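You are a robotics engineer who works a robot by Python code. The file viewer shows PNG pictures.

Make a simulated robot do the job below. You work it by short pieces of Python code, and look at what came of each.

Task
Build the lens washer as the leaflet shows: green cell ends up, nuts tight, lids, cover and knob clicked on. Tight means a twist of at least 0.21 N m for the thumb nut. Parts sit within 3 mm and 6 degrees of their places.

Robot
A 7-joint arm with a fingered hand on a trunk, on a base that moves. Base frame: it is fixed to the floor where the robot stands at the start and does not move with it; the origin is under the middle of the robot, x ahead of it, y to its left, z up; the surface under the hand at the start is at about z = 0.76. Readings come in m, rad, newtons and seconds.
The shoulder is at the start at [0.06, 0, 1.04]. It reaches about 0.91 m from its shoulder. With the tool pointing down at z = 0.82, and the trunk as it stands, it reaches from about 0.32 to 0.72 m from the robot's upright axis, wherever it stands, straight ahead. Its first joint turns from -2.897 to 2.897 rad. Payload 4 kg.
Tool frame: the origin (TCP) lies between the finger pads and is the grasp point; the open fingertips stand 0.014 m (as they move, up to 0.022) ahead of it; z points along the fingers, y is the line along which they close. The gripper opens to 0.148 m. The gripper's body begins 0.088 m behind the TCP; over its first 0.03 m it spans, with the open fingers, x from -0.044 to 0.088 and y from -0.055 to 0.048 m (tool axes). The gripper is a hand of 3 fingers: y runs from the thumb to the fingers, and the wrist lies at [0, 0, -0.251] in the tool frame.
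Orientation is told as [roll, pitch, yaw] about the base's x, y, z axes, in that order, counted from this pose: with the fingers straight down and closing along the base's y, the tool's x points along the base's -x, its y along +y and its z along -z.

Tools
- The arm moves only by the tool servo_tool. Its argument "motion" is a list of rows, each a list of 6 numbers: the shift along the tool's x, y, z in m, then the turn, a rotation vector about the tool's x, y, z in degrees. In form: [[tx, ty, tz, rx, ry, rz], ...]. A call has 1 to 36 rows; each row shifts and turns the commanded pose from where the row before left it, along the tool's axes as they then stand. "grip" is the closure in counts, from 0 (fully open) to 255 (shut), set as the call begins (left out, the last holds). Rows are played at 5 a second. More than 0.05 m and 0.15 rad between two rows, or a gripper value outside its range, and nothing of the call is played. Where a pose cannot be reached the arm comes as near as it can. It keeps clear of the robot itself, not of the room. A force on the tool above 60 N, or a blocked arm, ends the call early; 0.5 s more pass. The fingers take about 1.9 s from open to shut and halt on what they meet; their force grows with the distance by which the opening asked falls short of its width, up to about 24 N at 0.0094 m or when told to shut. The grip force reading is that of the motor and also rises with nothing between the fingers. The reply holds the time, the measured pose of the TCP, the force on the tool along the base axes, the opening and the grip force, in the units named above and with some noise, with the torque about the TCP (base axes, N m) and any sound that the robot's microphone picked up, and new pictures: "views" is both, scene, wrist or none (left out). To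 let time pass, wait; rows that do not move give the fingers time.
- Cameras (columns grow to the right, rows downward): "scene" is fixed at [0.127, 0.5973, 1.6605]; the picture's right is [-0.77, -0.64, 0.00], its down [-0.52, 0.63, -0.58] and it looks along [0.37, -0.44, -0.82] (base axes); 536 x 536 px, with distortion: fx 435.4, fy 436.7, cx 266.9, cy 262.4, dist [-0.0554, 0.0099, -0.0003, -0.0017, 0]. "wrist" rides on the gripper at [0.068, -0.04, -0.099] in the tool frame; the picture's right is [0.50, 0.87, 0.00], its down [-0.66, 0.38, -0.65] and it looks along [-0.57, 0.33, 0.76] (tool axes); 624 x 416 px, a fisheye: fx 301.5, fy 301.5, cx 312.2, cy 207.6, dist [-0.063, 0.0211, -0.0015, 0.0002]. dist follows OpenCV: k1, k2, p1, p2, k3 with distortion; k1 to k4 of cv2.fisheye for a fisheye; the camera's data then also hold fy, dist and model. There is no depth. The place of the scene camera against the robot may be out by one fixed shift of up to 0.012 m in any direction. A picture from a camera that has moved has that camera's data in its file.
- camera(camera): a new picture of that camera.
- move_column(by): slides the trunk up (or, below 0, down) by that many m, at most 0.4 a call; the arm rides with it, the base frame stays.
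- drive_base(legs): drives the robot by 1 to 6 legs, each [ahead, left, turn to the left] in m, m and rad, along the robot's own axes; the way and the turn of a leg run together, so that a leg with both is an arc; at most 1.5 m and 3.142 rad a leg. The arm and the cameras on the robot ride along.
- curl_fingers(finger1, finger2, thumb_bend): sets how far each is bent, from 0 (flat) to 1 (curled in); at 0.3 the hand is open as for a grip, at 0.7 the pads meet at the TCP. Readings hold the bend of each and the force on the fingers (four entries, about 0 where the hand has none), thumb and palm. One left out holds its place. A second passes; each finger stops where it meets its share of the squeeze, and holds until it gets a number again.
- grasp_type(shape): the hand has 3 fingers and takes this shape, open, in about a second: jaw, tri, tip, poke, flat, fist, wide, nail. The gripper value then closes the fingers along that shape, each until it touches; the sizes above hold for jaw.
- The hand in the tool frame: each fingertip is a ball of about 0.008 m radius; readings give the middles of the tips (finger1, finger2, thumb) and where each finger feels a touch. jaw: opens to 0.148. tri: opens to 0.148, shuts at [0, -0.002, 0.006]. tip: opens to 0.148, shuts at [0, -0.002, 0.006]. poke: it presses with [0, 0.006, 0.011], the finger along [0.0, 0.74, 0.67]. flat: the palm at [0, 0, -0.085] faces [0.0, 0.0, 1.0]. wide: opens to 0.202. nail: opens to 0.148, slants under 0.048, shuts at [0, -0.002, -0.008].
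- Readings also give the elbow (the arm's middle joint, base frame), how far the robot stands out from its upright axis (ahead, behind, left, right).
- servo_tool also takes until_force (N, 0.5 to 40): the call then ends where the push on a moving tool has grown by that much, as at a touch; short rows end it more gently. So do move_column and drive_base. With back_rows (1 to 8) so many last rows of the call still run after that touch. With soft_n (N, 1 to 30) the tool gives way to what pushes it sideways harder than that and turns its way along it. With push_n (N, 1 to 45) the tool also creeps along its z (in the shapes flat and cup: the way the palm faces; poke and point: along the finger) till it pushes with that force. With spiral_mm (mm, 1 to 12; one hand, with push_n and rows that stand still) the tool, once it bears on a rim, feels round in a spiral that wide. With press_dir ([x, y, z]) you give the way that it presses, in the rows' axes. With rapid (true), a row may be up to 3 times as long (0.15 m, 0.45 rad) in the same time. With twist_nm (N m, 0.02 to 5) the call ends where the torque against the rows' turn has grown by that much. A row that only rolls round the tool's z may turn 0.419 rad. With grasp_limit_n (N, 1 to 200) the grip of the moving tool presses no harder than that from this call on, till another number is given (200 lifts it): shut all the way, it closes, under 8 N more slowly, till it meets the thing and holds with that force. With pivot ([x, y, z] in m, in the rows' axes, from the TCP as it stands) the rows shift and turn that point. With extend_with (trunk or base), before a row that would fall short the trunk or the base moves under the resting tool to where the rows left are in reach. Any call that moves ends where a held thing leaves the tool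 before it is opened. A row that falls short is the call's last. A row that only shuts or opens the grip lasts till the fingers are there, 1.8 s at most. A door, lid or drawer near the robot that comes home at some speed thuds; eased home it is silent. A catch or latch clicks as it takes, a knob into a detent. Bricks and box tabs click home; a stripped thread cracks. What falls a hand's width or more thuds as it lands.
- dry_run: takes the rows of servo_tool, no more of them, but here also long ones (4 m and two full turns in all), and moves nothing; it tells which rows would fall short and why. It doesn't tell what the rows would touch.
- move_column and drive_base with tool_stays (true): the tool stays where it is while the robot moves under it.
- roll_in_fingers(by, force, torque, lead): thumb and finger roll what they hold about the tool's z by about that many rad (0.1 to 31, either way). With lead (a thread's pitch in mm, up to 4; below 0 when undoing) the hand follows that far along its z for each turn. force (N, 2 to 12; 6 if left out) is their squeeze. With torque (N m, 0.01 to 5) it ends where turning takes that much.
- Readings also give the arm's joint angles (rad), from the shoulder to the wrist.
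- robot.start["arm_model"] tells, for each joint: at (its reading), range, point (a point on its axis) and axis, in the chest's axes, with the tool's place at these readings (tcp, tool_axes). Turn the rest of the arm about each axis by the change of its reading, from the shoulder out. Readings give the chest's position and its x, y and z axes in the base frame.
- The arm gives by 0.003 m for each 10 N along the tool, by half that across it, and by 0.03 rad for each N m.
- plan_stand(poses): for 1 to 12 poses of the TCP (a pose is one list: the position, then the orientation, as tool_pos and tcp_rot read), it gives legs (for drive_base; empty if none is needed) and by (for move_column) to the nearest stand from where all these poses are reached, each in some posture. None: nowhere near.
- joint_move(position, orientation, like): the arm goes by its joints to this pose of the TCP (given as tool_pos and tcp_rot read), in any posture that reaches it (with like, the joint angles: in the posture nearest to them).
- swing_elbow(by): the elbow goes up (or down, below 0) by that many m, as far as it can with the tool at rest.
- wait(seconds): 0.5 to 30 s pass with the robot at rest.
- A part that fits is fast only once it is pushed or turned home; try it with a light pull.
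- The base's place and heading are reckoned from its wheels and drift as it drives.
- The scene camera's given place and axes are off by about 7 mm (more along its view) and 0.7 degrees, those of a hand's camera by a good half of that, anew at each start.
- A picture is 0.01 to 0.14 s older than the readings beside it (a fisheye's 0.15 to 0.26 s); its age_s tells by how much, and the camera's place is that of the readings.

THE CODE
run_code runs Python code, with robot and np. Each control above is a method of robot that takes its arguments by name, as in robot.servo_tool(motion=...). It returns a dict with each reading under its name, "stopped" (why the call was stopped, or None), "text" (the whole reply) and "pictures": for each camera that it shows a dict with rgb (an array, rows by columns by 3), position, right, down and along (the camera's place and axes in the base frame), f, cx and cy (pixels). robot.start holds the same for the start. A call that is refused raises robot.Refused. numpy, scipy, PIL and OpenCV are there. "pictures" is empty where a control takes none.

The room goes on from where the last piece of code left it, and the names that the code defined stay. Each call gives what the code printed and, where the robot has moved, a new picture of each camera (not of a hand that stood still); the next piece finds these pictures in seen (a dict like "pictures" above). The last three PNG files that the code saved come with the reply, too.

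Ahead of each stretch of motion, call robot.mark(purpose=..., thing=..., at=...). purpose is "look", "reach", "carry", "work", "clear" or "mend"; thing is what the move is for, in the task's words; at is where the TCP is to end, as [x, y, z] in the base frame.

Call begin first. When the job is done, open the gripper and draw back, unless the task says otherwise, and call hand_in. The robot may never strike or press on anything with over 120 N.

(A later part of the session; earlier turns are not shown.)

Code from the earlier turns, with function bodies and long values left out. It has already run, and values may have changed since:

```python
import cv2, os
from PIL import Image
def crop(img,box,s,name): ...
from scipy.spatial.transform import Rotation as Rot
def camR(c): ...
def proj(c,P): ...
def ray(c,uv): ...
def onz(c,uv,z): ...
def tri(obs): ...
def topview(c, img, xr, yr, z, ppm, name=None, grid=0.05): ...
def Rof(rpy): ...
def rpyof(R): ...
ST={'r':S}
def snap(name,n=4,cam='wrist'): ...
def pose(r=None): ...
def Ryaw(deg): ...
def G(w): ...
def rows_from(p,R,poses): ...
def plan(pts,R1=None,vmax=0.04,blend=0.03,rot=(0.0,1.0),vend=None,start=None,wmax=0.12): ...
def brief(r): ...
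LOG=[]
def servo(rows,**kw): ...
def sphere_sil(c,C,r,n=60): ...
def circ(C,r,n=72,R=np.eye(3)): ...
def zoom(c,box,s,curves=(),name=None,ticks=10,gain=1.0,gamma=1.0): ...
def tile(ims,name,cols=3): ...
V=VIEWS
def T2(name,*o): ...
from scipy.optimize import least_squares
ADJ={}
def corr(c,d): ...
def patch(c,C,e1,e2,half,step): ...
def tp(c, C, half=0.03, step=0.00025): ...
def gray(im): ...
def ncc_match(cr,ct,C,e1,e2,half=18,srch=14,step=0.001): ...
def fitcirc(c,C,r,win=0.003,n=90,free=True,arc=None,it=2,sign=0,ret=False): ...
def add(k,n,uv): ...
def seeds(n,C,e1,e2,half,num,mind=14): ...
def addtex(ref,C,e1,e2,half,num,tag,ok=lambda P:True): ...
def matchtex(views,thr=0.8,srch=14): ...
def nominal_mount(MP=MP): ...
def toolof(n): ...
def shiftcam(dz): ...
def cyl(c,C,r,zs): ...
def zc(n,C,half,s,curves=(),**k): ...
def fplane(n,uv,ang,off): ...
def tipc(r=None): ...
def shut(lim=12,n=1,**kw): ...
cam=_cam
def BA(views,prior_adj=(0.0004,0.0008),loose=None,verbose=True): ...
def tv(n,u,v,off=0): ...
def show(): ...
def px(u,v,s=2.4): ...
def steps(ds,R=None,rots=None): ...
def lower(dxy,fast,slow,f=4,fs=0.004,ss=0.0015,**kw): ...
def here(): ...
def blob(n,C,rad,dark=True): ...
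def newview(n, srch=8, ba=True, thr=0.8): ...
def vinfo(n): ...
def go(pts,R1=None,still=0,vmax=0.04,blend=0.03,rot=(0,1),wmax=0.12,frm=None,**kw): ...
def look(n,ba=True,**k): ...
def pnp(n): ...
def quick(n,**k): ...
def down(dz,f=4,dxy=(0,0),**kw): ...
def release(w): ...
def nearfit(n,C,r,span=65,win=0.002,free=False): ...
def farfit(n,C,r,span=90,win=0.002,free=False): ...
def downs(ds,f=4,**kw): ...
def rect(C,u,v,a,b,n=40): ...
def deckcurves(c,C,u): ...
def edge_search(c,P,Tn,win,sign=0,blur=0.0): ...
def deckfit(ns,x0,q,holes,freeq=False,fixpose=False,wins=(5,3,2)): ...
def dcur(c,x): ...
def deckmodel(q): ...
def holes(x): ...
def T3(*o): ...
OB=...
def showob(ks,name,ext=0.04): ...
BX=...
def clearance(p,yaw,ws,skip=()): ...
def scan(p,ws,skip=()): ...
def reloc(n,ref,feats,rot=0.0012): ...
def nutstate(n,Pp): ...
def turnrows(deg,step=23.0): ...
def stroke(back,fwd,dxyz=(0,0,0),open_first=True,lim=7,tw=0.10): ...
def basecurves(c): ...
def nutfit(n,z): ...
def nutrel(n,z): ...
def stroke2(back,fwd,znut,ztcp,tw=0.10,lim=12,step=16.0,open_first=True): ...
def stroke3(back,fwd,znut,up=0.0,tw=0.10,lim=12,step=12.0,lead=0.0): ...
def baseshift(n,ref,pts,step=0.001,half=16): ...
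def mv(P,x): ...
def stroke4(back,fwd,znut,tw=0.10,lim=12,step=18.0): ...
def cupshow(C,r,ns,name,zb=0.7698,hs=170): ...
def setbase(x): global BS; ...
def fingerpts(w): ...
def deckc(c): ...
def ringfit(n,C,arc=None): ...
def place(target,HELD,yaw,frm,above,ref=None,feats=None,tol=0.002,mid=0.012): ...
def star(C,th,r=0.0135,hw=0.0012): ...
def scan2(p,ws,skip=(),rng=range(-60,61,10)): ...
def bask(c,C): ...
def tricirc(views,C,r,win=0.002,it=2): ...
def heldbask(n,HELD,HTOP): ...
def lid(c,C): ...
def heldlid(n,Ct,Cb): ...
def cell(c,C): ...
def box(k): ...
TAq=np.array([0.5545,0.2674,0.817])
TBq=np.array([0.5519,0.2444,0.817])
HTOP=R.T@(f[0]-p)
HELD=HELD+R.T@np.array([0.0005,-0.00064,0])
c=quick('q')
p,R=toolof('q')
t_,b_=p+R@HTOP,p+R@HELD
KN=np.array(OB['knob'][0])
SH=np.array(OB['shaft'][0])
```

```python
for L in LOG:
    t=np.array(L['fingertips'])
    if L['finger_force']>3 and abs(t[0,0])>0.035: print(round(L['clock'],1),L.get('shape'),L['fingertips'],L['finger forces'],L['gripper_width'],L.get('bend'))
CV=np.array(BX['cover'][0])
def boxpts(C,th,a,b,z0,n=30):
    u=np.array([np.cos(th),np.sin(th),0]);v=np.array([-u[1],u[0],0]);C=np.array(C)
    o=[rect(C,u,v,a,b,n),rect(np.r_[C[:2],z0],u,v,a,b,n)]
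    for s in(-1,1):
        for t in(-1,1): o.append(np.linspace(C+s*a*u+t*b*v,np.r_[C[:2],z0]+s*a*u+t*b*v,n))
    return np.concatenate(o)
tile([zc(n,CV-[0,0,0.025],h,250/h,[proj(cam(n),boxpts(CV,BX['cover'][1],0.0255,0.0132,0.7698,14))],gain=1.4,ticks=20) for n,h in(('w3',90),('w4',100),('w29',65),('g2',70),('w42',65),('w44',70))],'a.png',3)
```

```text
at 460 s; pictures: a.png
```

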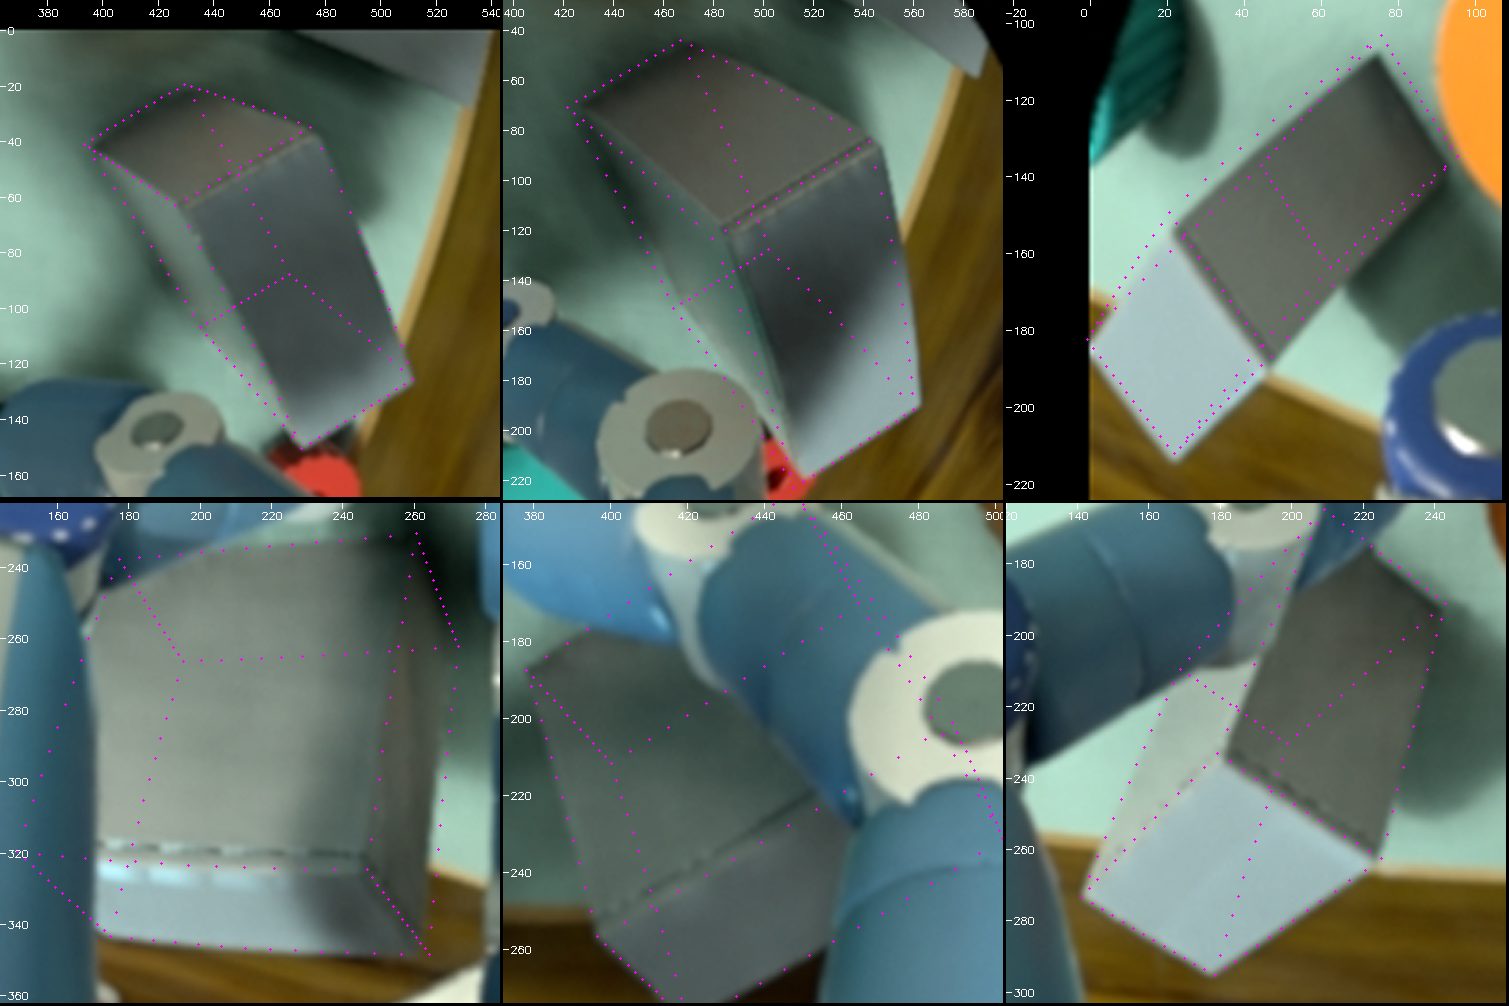

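```python
last=None
for L in LOG:
    if L['finger_force']>3:
        w=round(L['gripper_width'],3)
        if last is None or abs(w-last)>0.004: print(round(L['clock'],1),L.get('shape'),np.round(L['tool_pos'],3),np.degrees(L['tcp_rot'][2]).round(0),L['fingertips'],L['finger forces'],w,L.get('bend'))
        last=w
print(ST['r']['text'])
Image.fromarray(cv2.resize(cam('d0')['rgb'],None,fx=1.6,fy=1.6,interpolation=cv2.INTER_CUBIC)).save('a.png')
```

```text
12.8 jaw [ 0.506 -0.019  0.801] -120.0 [[0.014, 0.0073, 0.0061], [-0.0123, 0.007, 0.0058], [-0.0006, -0.0145, 0.006]] [7.6, 8.1, 0.0, 0.1, 8.0, 0.0] 0.014 [0.66, 0.66, 0.67]
29.1 jaw [0.639 0.363 0.802] -5.0 [[0.0275, 0.0158, 0.0057], [-0.0278, 0.0169, 0.0062], [-0.0001, -0.0315, 0.0056]] [5.0, 5.7, 0.0, 0.0, 5.6, 0.0] 0.049 [0.57, 0.57, 0.57]
56.5 jaw [0.608 0.318 0.805] -45.0 [[0.0126, 0.0076, 0.0062], [-0.0112, 0.007, 0.006], [0.0003, -0.0125, 0.0061]] [5.9, 6.1, 0.0, 0.1, 6.1, 0.0] 0.013 [0.66, 0.67, 0.67]
88.5 jaw [0.636 0.172 0.789] -96.0 [[0.0326, 0.0208, 0.0075], [-0.0371, 0.0219, 0.0063], [0.0, -0.0501, 0.0063]] [1.0, 0.0, 0.1, 0.0, 0.8, 0.0] 0.074 [0.53, 0.51, 0.48]
89.8 jaw [0.636 0.172 0.788] -96.0 [[0.0244, 0.0163, 0.0042], [-0.025, 0.0169, 0.0038], [-0.0004, -0.0496, 0.0062]] [10.2, 8.9, 0.0, 0.1, 19.0, 0.0] 0.066 [0.59, 0.59, 0.48]
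111.7 tip [ 0.626 -0.049  0.786] -115.0 [[0.0165, 0.0099, 0.0058], [-0.0164, 0.0101, 0.0055], [0.0002, -0.0199, 0.0056]] [9.2, 9.4, 0.0, 0.1, 8.9, 0.0] 0.025 [0.64, 0.64, 0.63]
288.9 tip [0.43 0.38 0.81] -97.0 [[0.022, 0.011, 0.0067], [-0.0228, 0.0118, 0.0058], [0.0003, -0.0215, 0.0055]] [7.4, 7.0, 0.1, 0.1, 5.6, 0.0] 0.032 [0.61, 0.6, 0.62]
321.5 tip [0.552 0.18  0.786] -11.0 [[0.0138, 0.0081, 0.0059], [-0.0146, 0.0071, 0.006], [0.0, -0.0147, 0.0067]] [4.7, 5.0, 0.1, 0.0, 4.6, 0.1] 0.015 [0.66, 0.65, 0.66]
367.5 tip [0.454 0.024 0.8  ] -35.0 [[0.0204, 0.0127, 0.0049], [-0.0204, 0.0121, 0.0057], [0.0, -0.0232, 0.0056]] [4.8, 4.9, 0.0, 0.0, 4.9, 0.0] 0.033 [0.61, 0.61, 0.62]
400.0 tip [ 0.558 -0.052  0.791] -33.0 [[0.0249, 0.0156, 0.0056], [-0.0253, 0.015, 0.0044], [-0.0002, -0.0256, 0.0051]] [5.6, 6.1, 0.0, 0.0, 5.9, 0.1] 0.042 [0.59, 0.59, 0.6]
437.0 tip [0.445 0.438 0.818] -98.0 [[0.0113, 0.0054, 0.0054], [-0.0111, 0.0059, 0.0056], [-0.0009, -0.0137, 0.0041]] [4.9, 5.0, 0.0, 0.1, 4.5, 0.0] 0.012 [0.68, 0.68, 0.66]
clock: 459.8
tool_pos: [0.5528, 0.2659, 0.8411]
tcp_rot: [0.006, 0.0, -1.165]
force: [1.1, -0.3, 0.1]
torque: [0.01, -0.03, -0.01]
gripper_width: 0.0115
finger_force: 9.2
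shape: tip
bend: [0.68, 0.68, 0.66]
finger forces: [8.2, 8.1, 0.0, 0.0, 7.8, 0.0]
fingertips: [[0.0113, 0.0054, 0.0052], [-0.0103, 0.0058, 0.0056], [-0.0003, -0.0129, 0.0046]]
touch: [[0.0068, 0.0028, 0.0051], [-0.0051, 0.0032, 0.0058], [0.0007, -0.0082, 0.0047]]
joint angles: [-0.188, 0.572, 0.014, 1.82, -0.009, 0.744, -0.199]
elbow: [0.3139, 0.2136, 1.3017]
joints allow a turn about the tool's z of: [4.014, -3.665]
trunk travel left (down, up): [-0.476, 0.114]
robot x, y, heading: [0.0385, 0.1713, -0.003]
stands out: [0.562, 0.326, 0.329, 0.304]
chest position: [0.0395, 0.1746, 1.0405]
chest axes: [[1.0, -0.0021, -0.0002], [0.0021, 1.0, -0.0001], [0.0002, 0.0001, 1.0]]
stopped in row 12: the force on the tool changed by as much as was asked; the commanded pose now lies on the row's line, as far along as the tool got
at 460 s; pictures: a.png
```

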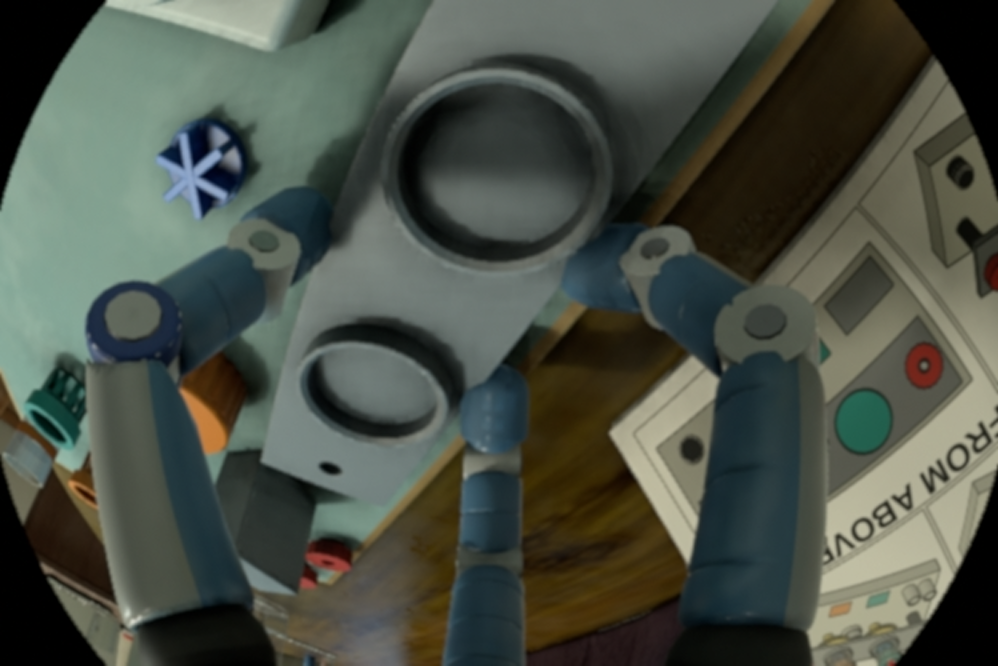

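```python
p,R=toolof('g10')
robot.mark(purpose='clear',thing='cell',at=[p[0],p[1],0.87])
r=servo([[0]*6]*3+steps([[0,0,0.005],[0,0,0.011],[0,0,0.014]],R),grip=G(0.024))
OB['cellA']=([TAq[0],TAq[1],0.841],0.0072)
yc=-51.2;Rc=Ryaw(yc);T=CV-Rc@np.array([0,-0.0078,0]);print(T)
robot.mark(purpose='reach',thing='cover',at=[T[0],T[1],0.822])
p,R=here()
r=go([[p[0]+0.002,p[1]-0.01,0.888],[T[0],T[1],0.885],[T[0],T[1],0.852]],Rc,still=2,vmax=0.04,blend=0.025,rot=(0.1,0.8),grip=G(0.06))
c=look('w51');p,R=toolof('w51');print(R.T@(CV-p))
zc('w51',CV-[0,0,0.02],85,6,[proj(c,boxpts(CV,BX['cover'][1],0.0255,0.0132,0.7698,14))],name='b.png',gain=1.4)
```

```text
t=462.3 p [0.5542 0.2661 0.8725] rpy [  0.4    0.06 -66.81] F [0.1, -0.2, 0.5] T [-0.01, -0.02, 0.02] w 0.0233 ff 0.1 stop: None
   > joints allow a turn about the tool's z of: [4.014, -3.665]
[0.5925 0.0234 0.824 ]
t=464.8 p [0.5899 0.0236 0.8521] rpy [ -0.11  -0.17 -51.45] F [-0.6, -0.6, -0.6] T [-0.01, -0.02, 0.0] w 0.0599 ff 0.0 stop: None
   > mean force: [-0.18, 0.19, -0.62]
   > joints allow a turn about the tool's z of: [4.712, -2.793]
{'w51': 63}
w51 63 med 0.05 >1: [] TCP [0.5903 0.0248 0.8519] [ -0.12  -0.14 -51.43] -read [ 0.4  1.2 -0.2]
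[-0.0024 -0.0069  0.0279]
at 465 s; pictures: scene, wrist, b.png
```

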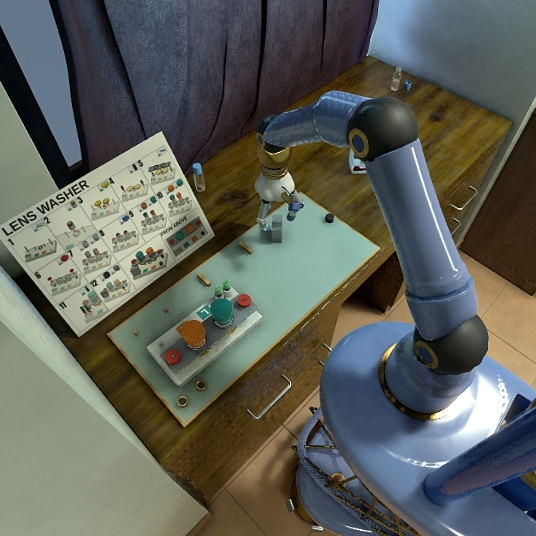

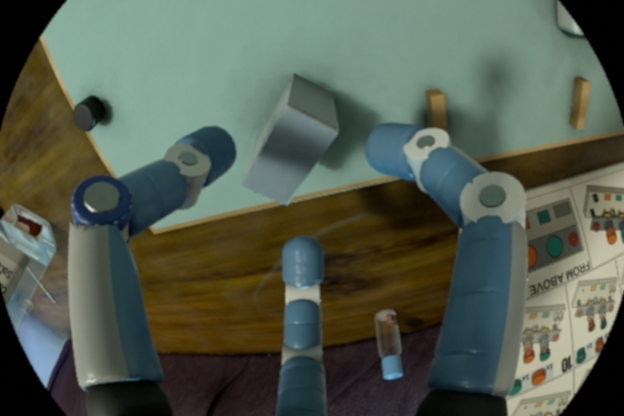

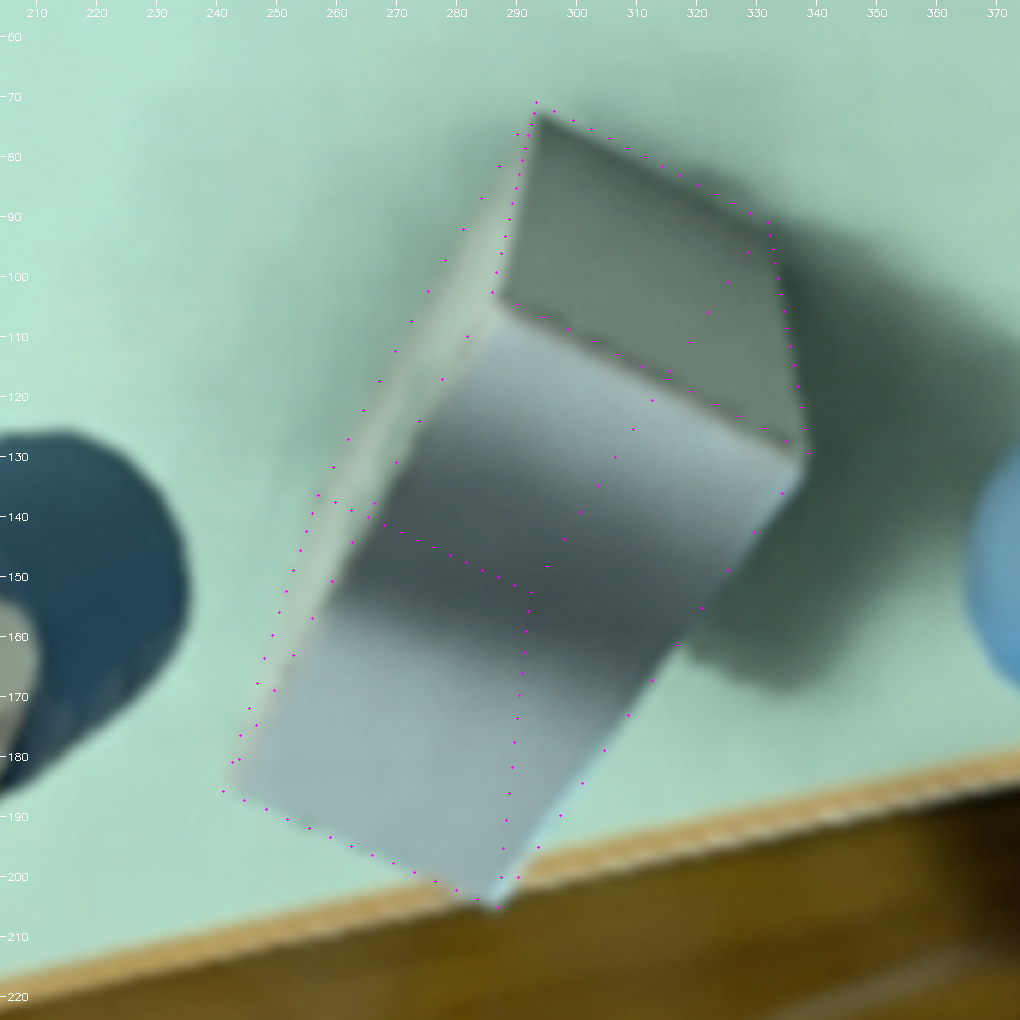

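```python
uv=np.array([(287.0,105.8),(338.5,132),(287,205.8),(241.5,185.5),(293.3,72.5),(332.4,91)])
SG=np.array([(-1,-1,1),(-1,1,1),(1,1,1),(1,-1,1),(-1,-1,0),(-1,1,0)],float)
def corners(x,SG=SG):
    u=np.array([np.cos(x[2]),np.sin(x[2]),0]);v=np.array([-u[1],u[0],0])
    return np.array([x[0],x[1],0.7698])+SG[:,:1]*x[3]*u+SG[:,1:2]*x[4]*v+SG[:,2:]*x[5]*np.array([0,0,1])
o=least_squares(lambda x:(proj(c,corners(x))-uv).ravel(),[CV[0],CV[1],BX['cover'][1],0.0255,0.0132,0.054],x_scale=[.001,.001,.02,.001,.001,.001]);print(o.x,np.degrees(o.x[2]),o.fun.round(1))
CVx=o.x.copy();CV=np.array([o.x[0],o.x[1],0.7698+o.x[5]]);print(R.T@(CV-p))
```

```text
[ 0.5862  0.0189 -0.9031  0.0246  0.0129  0.0559] -51.74157567577931 [-0.4 -0.5  0.2  0.3  0.1 -0.3  0.3  0.5  0.7 -0.6 -0.8  0.8]
[-0.0019 -0.0068  0.0262]
at 465 s; pictures: none, as the robot has not moved
```

```python
d=R@np.array([-0.0019,0.0007,0]);print(d)
r=servo(steps([[d[0]*0.75,d[1]*0.75,-0.007],[0,0,-0.010],[0,0,-0.008],[0,0,-0.004]],R)+[[0]*6]*2);print(r['fingertips'],tipc(r))
c=quick('q');p,R=toolof('q');print(R.T@(CV-p))
V['pre3']=V['q'];ADJ['pre3']=ADJ['q'].copy()
zc('q',CV-[0,0,0.015],100,5,[proj(c,boxpts(CV,CVx[2],CVx[3],CVx[4],0.7698,14))],name='b.png',gain=1.4)
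```

```text
[ 0.0017 -0.001   0.    ]
t=466.1 p [0.5919 0.0216 0.8228] rpy [ -0.11  -0.17 -51.45] F [0.0, 0.0, 0.1] T [-0.01, 0.01, -0.02] w 0.0599 ff 0.0 stop: None
   > mean force: [-0.4, 0.3, 0.1]
   > joints allow a turn about the tool's z of: [4.712, -2.793]
[[0.0322, 0.0187, 0.0063], [-0.0331, 0.019, 0.0053], [-0.0002, -0.0378, 0.0058]] (array([-0.0005, -0.0001,  0.0058]), np.float64(0.03773461566028043))
{'q': 38}
q 38 med 0.08 >1: [] TCP [0.592  0.0231 0.8229] [ -0.12  -0.22 -51.47] -read [0.1 1.5 0.1]
[ 0.0003 -0.0072 -0.0028]
at 466 s; pictures: scene, wrist, b.png
```

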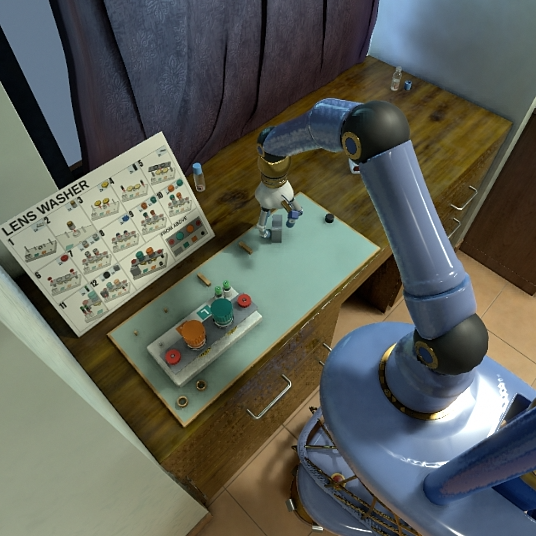

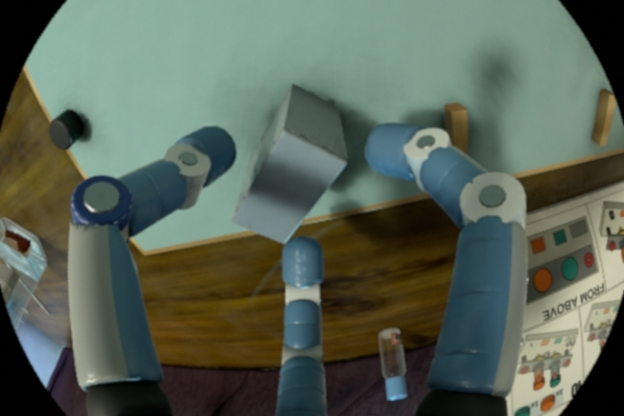

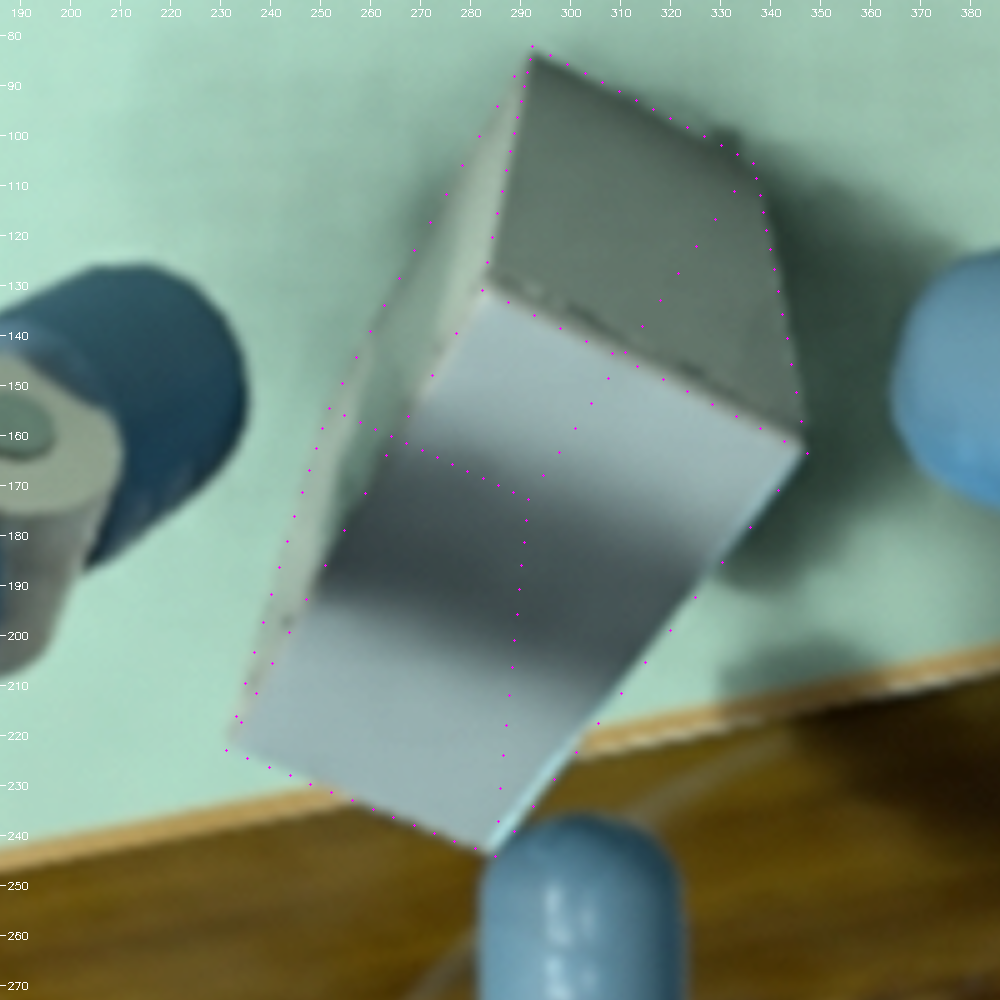

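```python
r=shut(6,n=2)
c=quick('q');p,R=toolof('q')
zc('q',CV-[0,0,0.015],100,5,[proj(c,boxpts(CV,CVx[2],CVx[3],CVx[4],0.7698,14))],name='b.png',gain=1.4)
```

```text
t=467.8 p [0.5919 0.0216 0.8228] rpy [ -0.11  -0.17 -51.45] F [0.3, 0.7, -0.3] T [-0.01, -0.05, 0.02] w 0.0357 ff 6.3 stop: None
   > mean force: [-0.21, -0.1, -0.05]
   > touch: [[0.0198, 0.0081, 0.0054], [-0.0199, 0.0069, 0.006], [0.0, -0.0192, 0.0058]]
   > joints allow a turn about the tool's z of: [4.712, -2.793]
[[0.0195, 0.0139, 0.0048], [-0.0194, 0.0122, 0.0056], [-0.0005, -0.0253, 0.0067]] [3.5, 3.1, 0.1, 0.0, 6.5, 0.0] (array([ 0.0007, -0.0012,  0.0057]), np.float64(0.024132287733902278))
{'q': 38}
q 38 med 0.08 >1: [] TCP [0.5921 0.0232 0.8231] [ -0.11  -0.25 -51.46] -read [0.2 1.6 0.3]
at 468 s; pictures: scene, wrist, b.png
```

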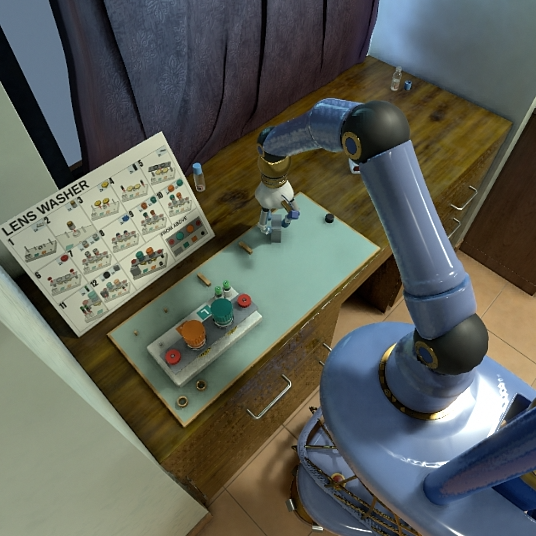

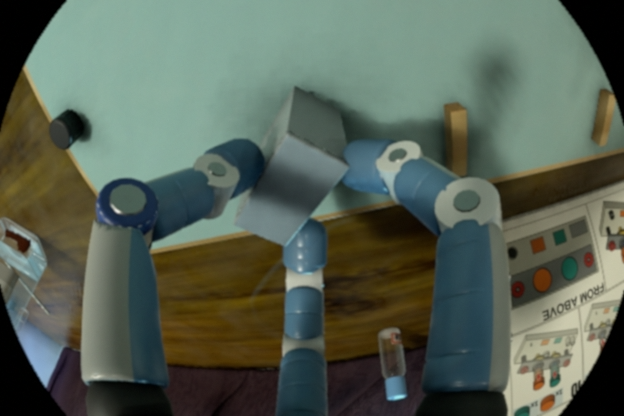

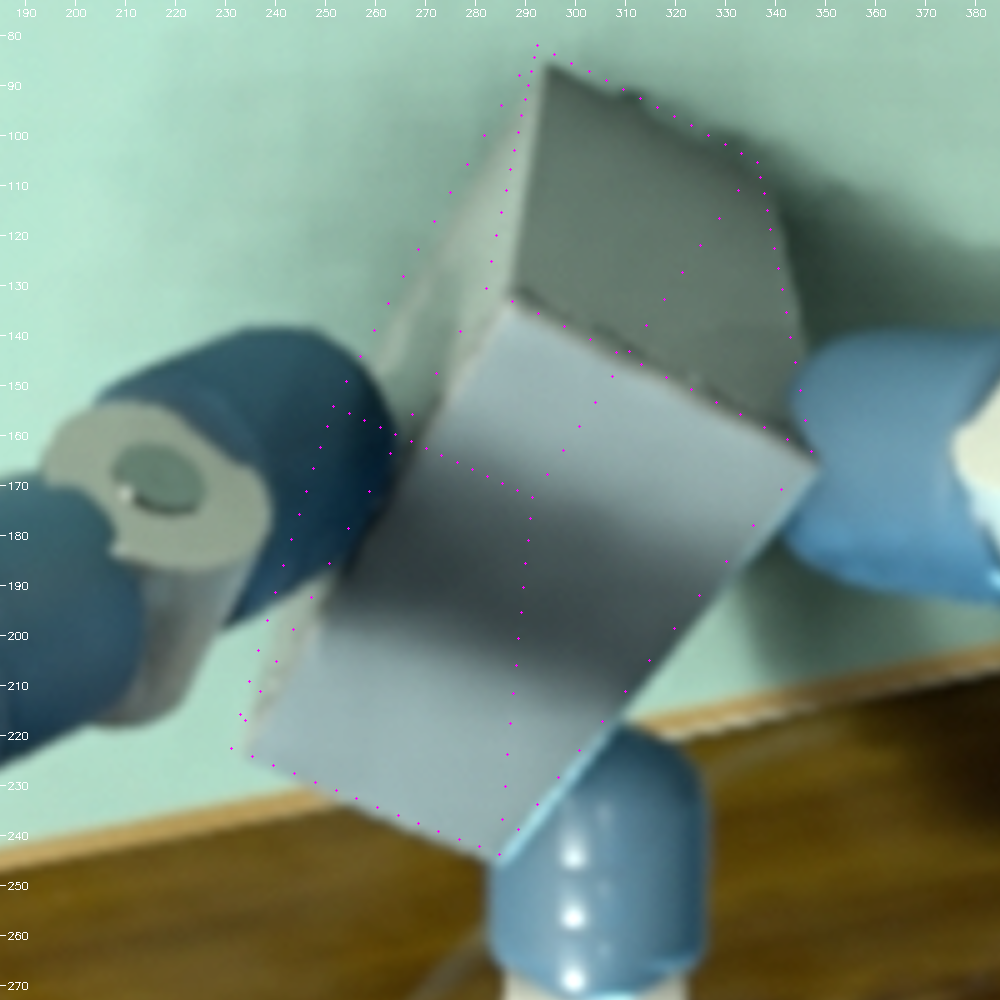

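```python
V['g11']=V['q'];ADJ['g11']=ADJ['q'].copy()
DIM=np.array([CVx[3],CVx[4],CVx[5]])
# box frame: origin at bottom centre, x long axis, z up
EDG=[((-1,-1,1),(-1,1,1),.08,.85),((-1,1,1),(1,1,1),.2,.68),((1,1,1),(1,-1,1),.1,.9),((-1,-1,0),(-1,-1,1),.1,.85),((-1,1,0),(-1,1,1),.1,.6),((-1,-1,0),(-1,1,0),.1,.9),((-1,-1,1),(1,-1,1),.25,.4)]
def edgemeas(c,P0,Rb,w=2.5):
    im=cv2.GaussianBlur(c['rgb'].astype(np.float32),(0,0),0.6);out=[]
    for i,(a,b,t0,t1) in enumerate(EDG):
        for t in np.linspace(t0,t1,8):
            q=(np.array(a)*(1-t)+np.array(b)*t)*DIM;u=proj(c,P0+Rb@q)[0];u2=proj(c,P0+Rb@(q+0.01*(np.array(b)-np.array(a))*DIM))[0]
            d=(u2-u)/np.linalg.norm(u2-u);n=np.array([-d[1],d[0]]);s=np.linspace(-w,w,21)
            U=(u+s[:,None,None]*n+np.linspace(-1.5,1.5,4)[None,:,None]*d).astype(np.float32)
            pr=cv2.remap(im,U[...,0],U[...,1],cv2.INTER_CUBIC).mean(1);g=np.linalg.norm(np.gradient(pr,axis=0),axis=1);j=g[1:-1].argmax()+1
            den=g[j-1]-2*g[j]+g[j+1]
            if 1<j<19 and den<0 and g[j]>1.0: out.append((i,q,n,u+n*(s[j]-(g[j+1]-g[j-1])/2/den*(s[1]-s[0]))))
    return out
def boxfit(n,P0,Rb,bias=None,skip=(),it=3):
    c=cam(n)
    for k in range(it):
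        M=[m for m in edgemeas(c,P0,Rb,3.0 if k==0 else 2.0) if m[0] not in skip]
        def f(x):
            Rn_=Rot.from_rotvec(x[3:]).as_matrix()@Rb;Pn=P0+Rb@[0,0,DIM[2]]+x[:3]-Rn_@[0,0,DIM[2]]
            return np.r_[[(m[3]-proj(c,Pn+Rn_@m[1])[0])@m[2]-(bias[m[0]] if bias is not None else 0) for m in M],x[2]/0.002]
        o=least_squares(f,np.zeros(6),x_scale=[.001]*3+[.02]*3,loss='cauchy',f_scale=0.4);x=o.x
        Rn_=Rot.from_rotvec(x[3:]).as_matrix()@Rb;P0=P0+Rb@[0,0,DIM[2]]+x[:3]-Rn_@[0,0,DIM[2]];Rb=Rn_
    print(n,len(M),'res',np.abs(o.fun).mean().round(2),'bottom',P0,'rpy',Rot.from_matrix(Rb).as_euler('xyz',degrees=True).round(2));return P0,Rb
P0=np.array([CVx[0],CVx[1],0.7698]);Rb0=Rot.from_euler('z',CVx[2]).as_matrix()
M=edgemeas(cam('pre3'),P0,Rb0);BIAS=[np.median([(m[3]-proj(cam('pre3'),P0+Rb0@m[1])[0])@m[2] for m in M if m[0]==i] or [0]) for i in range(len(EDG))];print(np.round(BIAS,2))
boxfit('pre3',P0,Rb0)
P1,Rb1=boxfit('g11',P0+Rb0@[0,0.0014,0],Rb0,BIAS)
def boxcur(c,P,Rb): return proj(c,P+(boxpts([0,0,DIM[2]],0,DIM[0],DIM[1],0,14))@Rb.T)
zc('g11',CV-[0,0,0.015],100,5,[boxcur(cam('g11'),P1,Rb1)],name='b.png',gain=1.4)
```

```text
[-0.83  1.15 -0.2  -0.22 -0.76  0.53  0.68]
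pre3 53 res 0.51 bottom [0.587  0.0192 0.7696] rpy [  1.44  -0.62 -51.79]
g11 49 res 0.35 bottom [0.5875 0.0192 0.7705] rpy [ -0.55  -0.21 -51.97]
at 468 s; pictures: b.png
```

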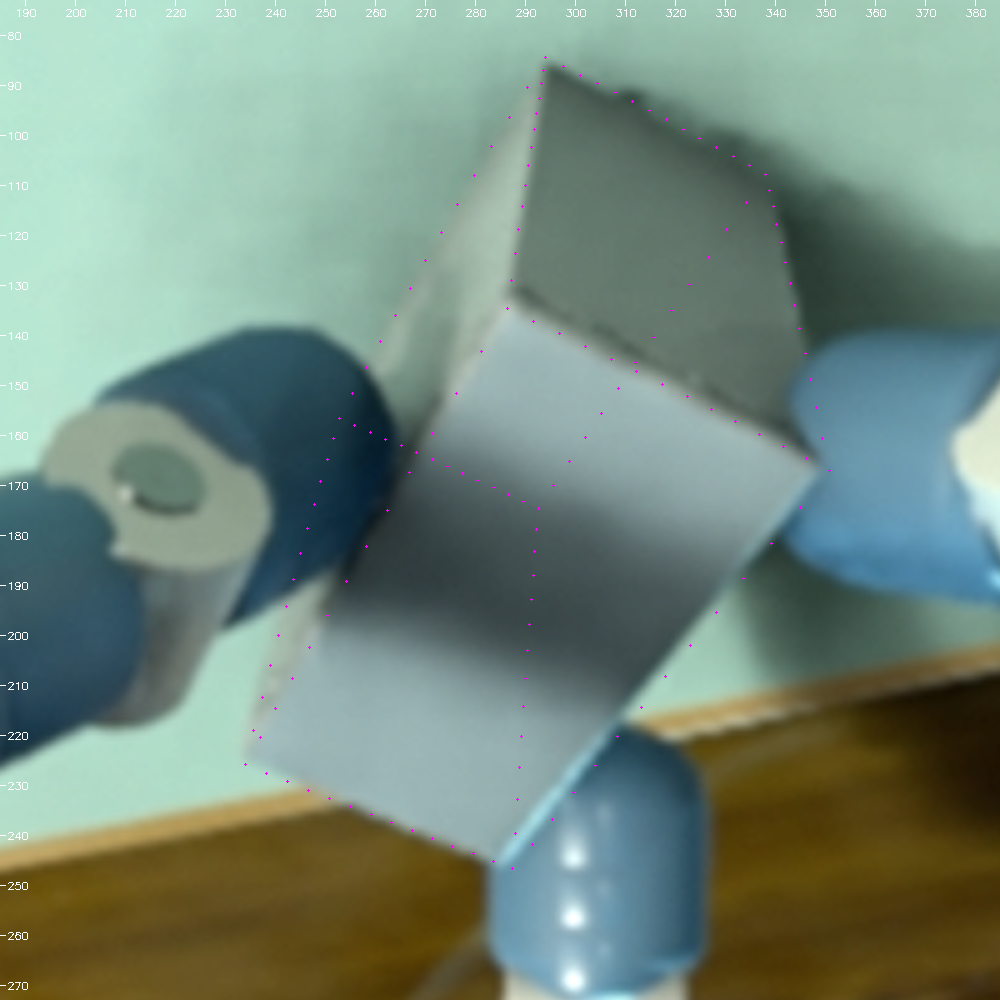

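```python
p,R=toolof('g11');HP=R.T@(P1-p);HRb=R.T@Rb1;print(HP)
CM=(TAq+TBq)/2;Rbt=Rot.from_euler('z',-96.6,degrees=True).as_matrix();Rg=Rbt@HRb.T
T=np.array([CM[0],CM[1],0.851])-Rg@HP;print(T,Rot.from_matrix(Rg@Ryaw(-96.6).T).as_rotvec(degrees=True))
robot.mark(purpose='carry',thing='cover',at=[T[0],T[1],0.845])
r=go([[p[0],p[1],0.915],[T[0],T[1],0.925],T],Rg,still=2,vmax=0.035,blend=0.05,rot=(0.15,0.85),frm='g11',grasp_limit_n=14);print(r['fingertips'],r['finger forces'])
c=look('w52');p,R=toolof('w52')
P2,Rb2=boxfit('w52',p+R@HP,R@HRb,BIAS);print((P2-CM)*1000,R.T@(P2-p))
zc('w52',P2+[0,0,0.02],105,5,[boxcur(c,P2,Rb2)]+[(q,2) for C in(TAq,TBq) for q in cyl(c,C,0.0102,[0.817,0.792])+cyl(c,C,0.007,[0.8403])],name='b.png',gain=1.3)
```

```text
[-0.     -0.006   0.0526]
[0.5587 0.2553 0.9037] [-0.0863 -0.438   0.5055]
t=471.3 p [0.5575 0.2531 0.9042] rpy [  0.11   0.34 -95.8 ] F [-0.1, -1.0, 0.3] T [-0.01, -0.01, -0.02] w 0.0327 ff 14.4 stop: None
   > mean force: [-0.29, -0.16, -0.66]
   > touch: [[0.015, 0.007, 0.0051], [-0.0163, 0.0044, 0.006], [0.0004, -0.0211, 0.0064]]
   > joints allow a turn about the tool's z of: [3.491, -4.014]
[[0.0152, 0.0111, 0.0038], [-0.0166, 0.011, 0.0034], [0.0006, -0.0266, 0.0061]] [9.0, 9.1, 0.1, 0.1, 18.0, 0.0]
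{'w52': 69}
w52 69 med 0.07 >1: [] TCP [0.5581 0.2538 0.9047] [  0.26   0.33 -95.75] -read [0.6 0.7 0.5]
w52 56 res 0.4 bottom [0.5529 0.2548 0.8515] rpy [  2.55   1.32 -96.41]
[-0.2719 -1.1199 34.4773] [ 0.0001 -0.0054  0.0532]
at 471 s; pictures: scene, wrist, b.png
```

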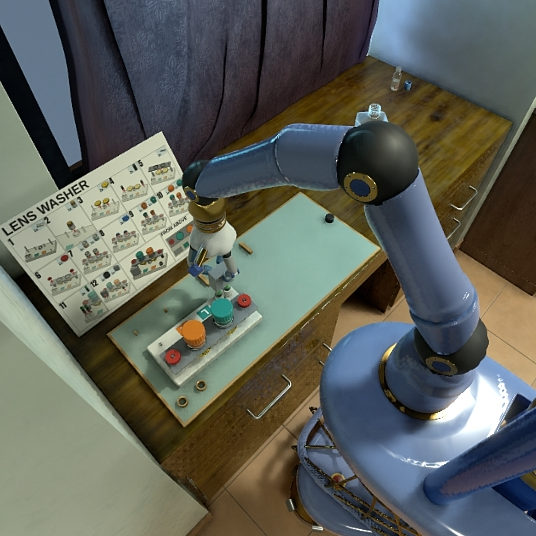

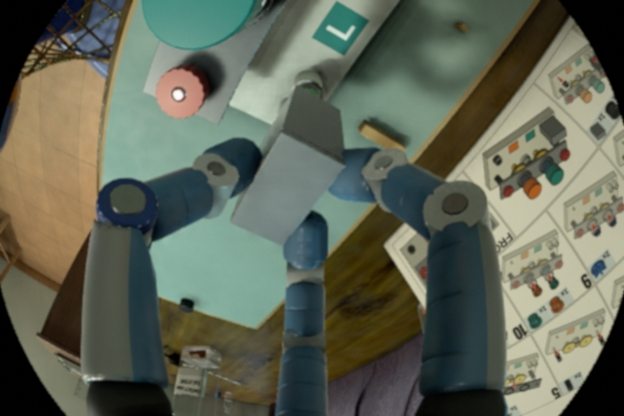

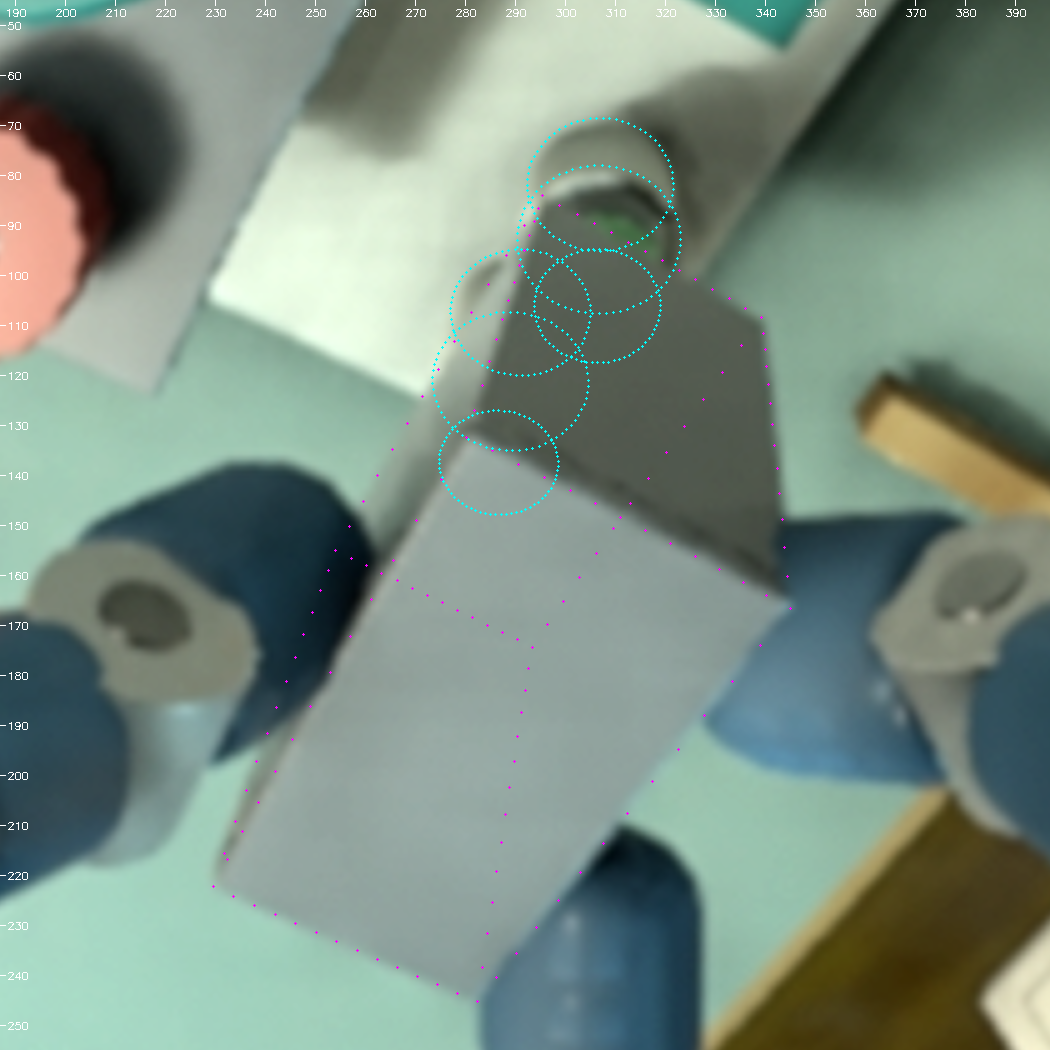

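```python
Rb2m=Rot.from_euler('xyz',[2.55,0.7,-96.41],degrees=True).as_matrix()
HP=R.T@(P2-p);HRb=R.T@Rb2m;Rg=Rbt@HRb.T
T1=np.array([CM[0],CM[1],0.845])-Rg@HP;T2=np.array([CM[0],CM[1],0.822])-Rg@HP;print(T1-p)
poses=[((p+T1)/2,Rot.from_matrix([R,Rg]).mean().as_matrix()),(T1,Rg)]+[(T1+(T2-T1)*s,Rg) for s in(0.2,0.42,0.64,0.86,1)]
r=servo(rows_from(p,R,poses)+[[0]*6]*2,until_force=3)
c=quick('q');p,R=toolof('q')
P3,Rb3=boxfit('q',p+R@HP,R@HRb,BIAS);print((P3-CM)*1000,(p+R@HP-CM)*1000)
print(nearfit('q',np.r_[TAq[:2],0.792],0.0102,span=60,win=0.001))
zoom(c,(255,65,355,175),9,[boxcur(c,p+R@HP,R@HRb)]+[(q,2) for C in(TAq,TBq) for q in cyl(c,C,0.0102,[0.817,0.792])],name='b.png',gain=1.3)
```

```text
[ 0.0027  0.0015 -0.0068]
t=473.3 p [0.5592 0.2534 0.8733] rpy [ -2.06  -0.57 -95.8 ] F [-0.5, -0.2, 0.1] T [0.01, 0.03, -0.03] w 0.0327 ff 14.4 stop: None
   > mean force: [0.23, 0.02, 0.18]
   > touch: [[0.0156, 0.0067, 0.005], [-0.0161, 0.0053, 0.0063], [0.0, -0.0209, 0.0056]]
   > joints allow a turn about the tool's z of: [3.491, -4.014]
{'q': 57}
q 57 med 0.07 >1: [] TCP [0.5596 0.2553 0.8746] [ -2.07  -0.62 -95.71] -read [0.4 1.9 1.3]
q 52 res 0.27 bottom [0.5522 0.2555 0.8217] rpy [  0.1    0.16 -96.19]
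[-0.9873 -0.4165  4.7413] [-0.9452 -0.3491  4.5927]
(array([0.5547, 0.2667, 0.792 ]), 0.0102, np.float64(0.6))
at 473 s; pictures: scene, wrist, b.png
```

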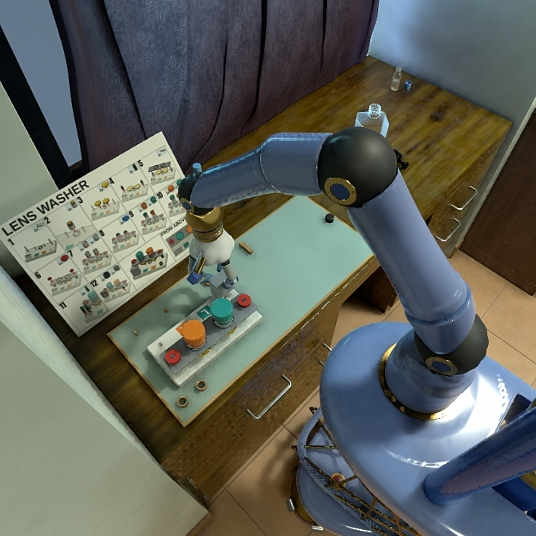

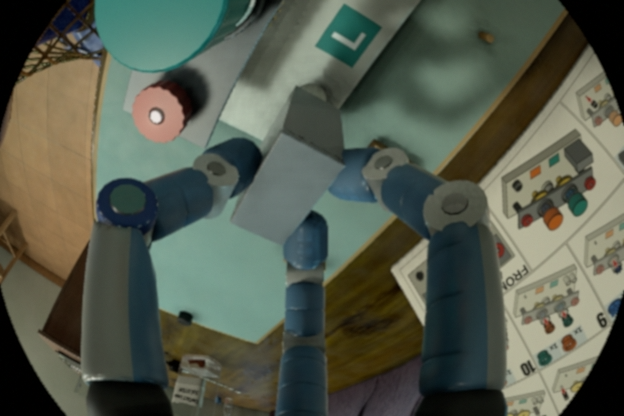

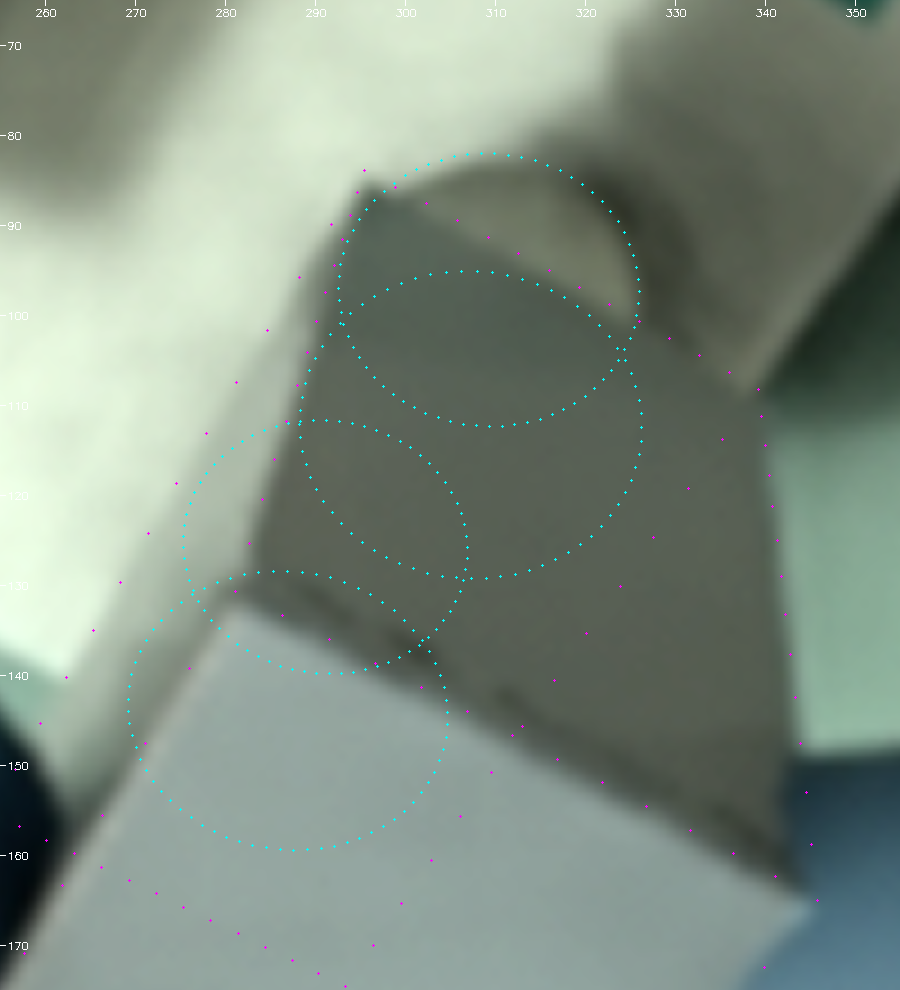

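```python
r=servo(steps([[0.0008,0,-0.0015],[0,0,-0.001]],R)+[[0]*6]*2)
c=quick('q');p,R=toolof('q');e=p+R@HP-CM;print(e*1000)
if abs(e[0])<0.0008 and abs(e[1])<0.0013:
    robot.mark(purpose='work',thing='cover',at=[p[0],p[1],0.845])
    r=downs([[0,0,-0.0015]]*3+[[0,0,-0.0035]]*5+[[0,0,-0.0015]]*5,f=3.5)
    c=quick('q');p,R=toolof('q');print(p+R@HP)
    P3,Rb3=boxfit('q',p+R@HP,R@HRb,BIAS)
zoom(c,(215,65,375,255),5,[boxcur(c,p+R@HP,R@HRb)]+[(q,2) for C in(TAq,TBq) for q in cyl(c,C,0.0102,[0.792])],name='b.png',gain=1.3)
```

```text
t=474.2 p [0.561  0.2545 0.8713] rpy [ -2.06  -0.57 -95.8 ] F [0.1, 0.0, -0.5] T [0.01, -0.01, 0.0] w 0.0327 ff 14.1 stop: None
   > mean force: [-0.04, 0.02, 0.03]
   > touch: [[0.0148, 0.0056, 0.0044], [-0.0158, 0.0055, 0.0056], [0.0002, -0.0209, 0.0067]]
   > joints allow a turn about the tool's z of: [3.491, -4.014]
{'q': 56}
q 56 med 0.07 >1: [] TCP [0.561  0.2551 0.8717] [ -2.14  -0.63 -95.73] -read [0.  0.6 0.4]
[ 0.3865 -0.5235  1.7818]
t=477.0 p [0.5594 0.2551 0.8438] rpy [ -2.06  -0.57 -95.8 ] F [0.5, -0.5, 1.1] T [0.04, 0.02, -0.01] w 0.0331 ff 13.6 stop: None
   > touch: [[0.0151, 0.0057, 0.006], [-0.016, 0.0049, 0.0049], [-0.0001, -0.0213, 0.0067]]
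   > joints allow a turn about the tool's z of: [3.491, -4.014]
   > heard: snap
here [0.5606 0.2558 0.844 ] [[0.0152, 0.0111, 0.0038], [-0.0159, 0.0113, 0.0043], [0.0006, -0.0266, 0.0061]]
{'q': 53}
q 53 med 0.08 >1: [] TCP [0.5608 0.2557 0.8446] [ -2.08  -0.64 -95.76] -read [1.4 0.6 0.8]
[0.5534 0.256  0.7917]
q 51 res 0.33 bottom [0.5534 0.2561 0.792 ] rpy [  0.1    0.28 -96.19]
at 477 s; pictures: scene, wrist, b.png
```

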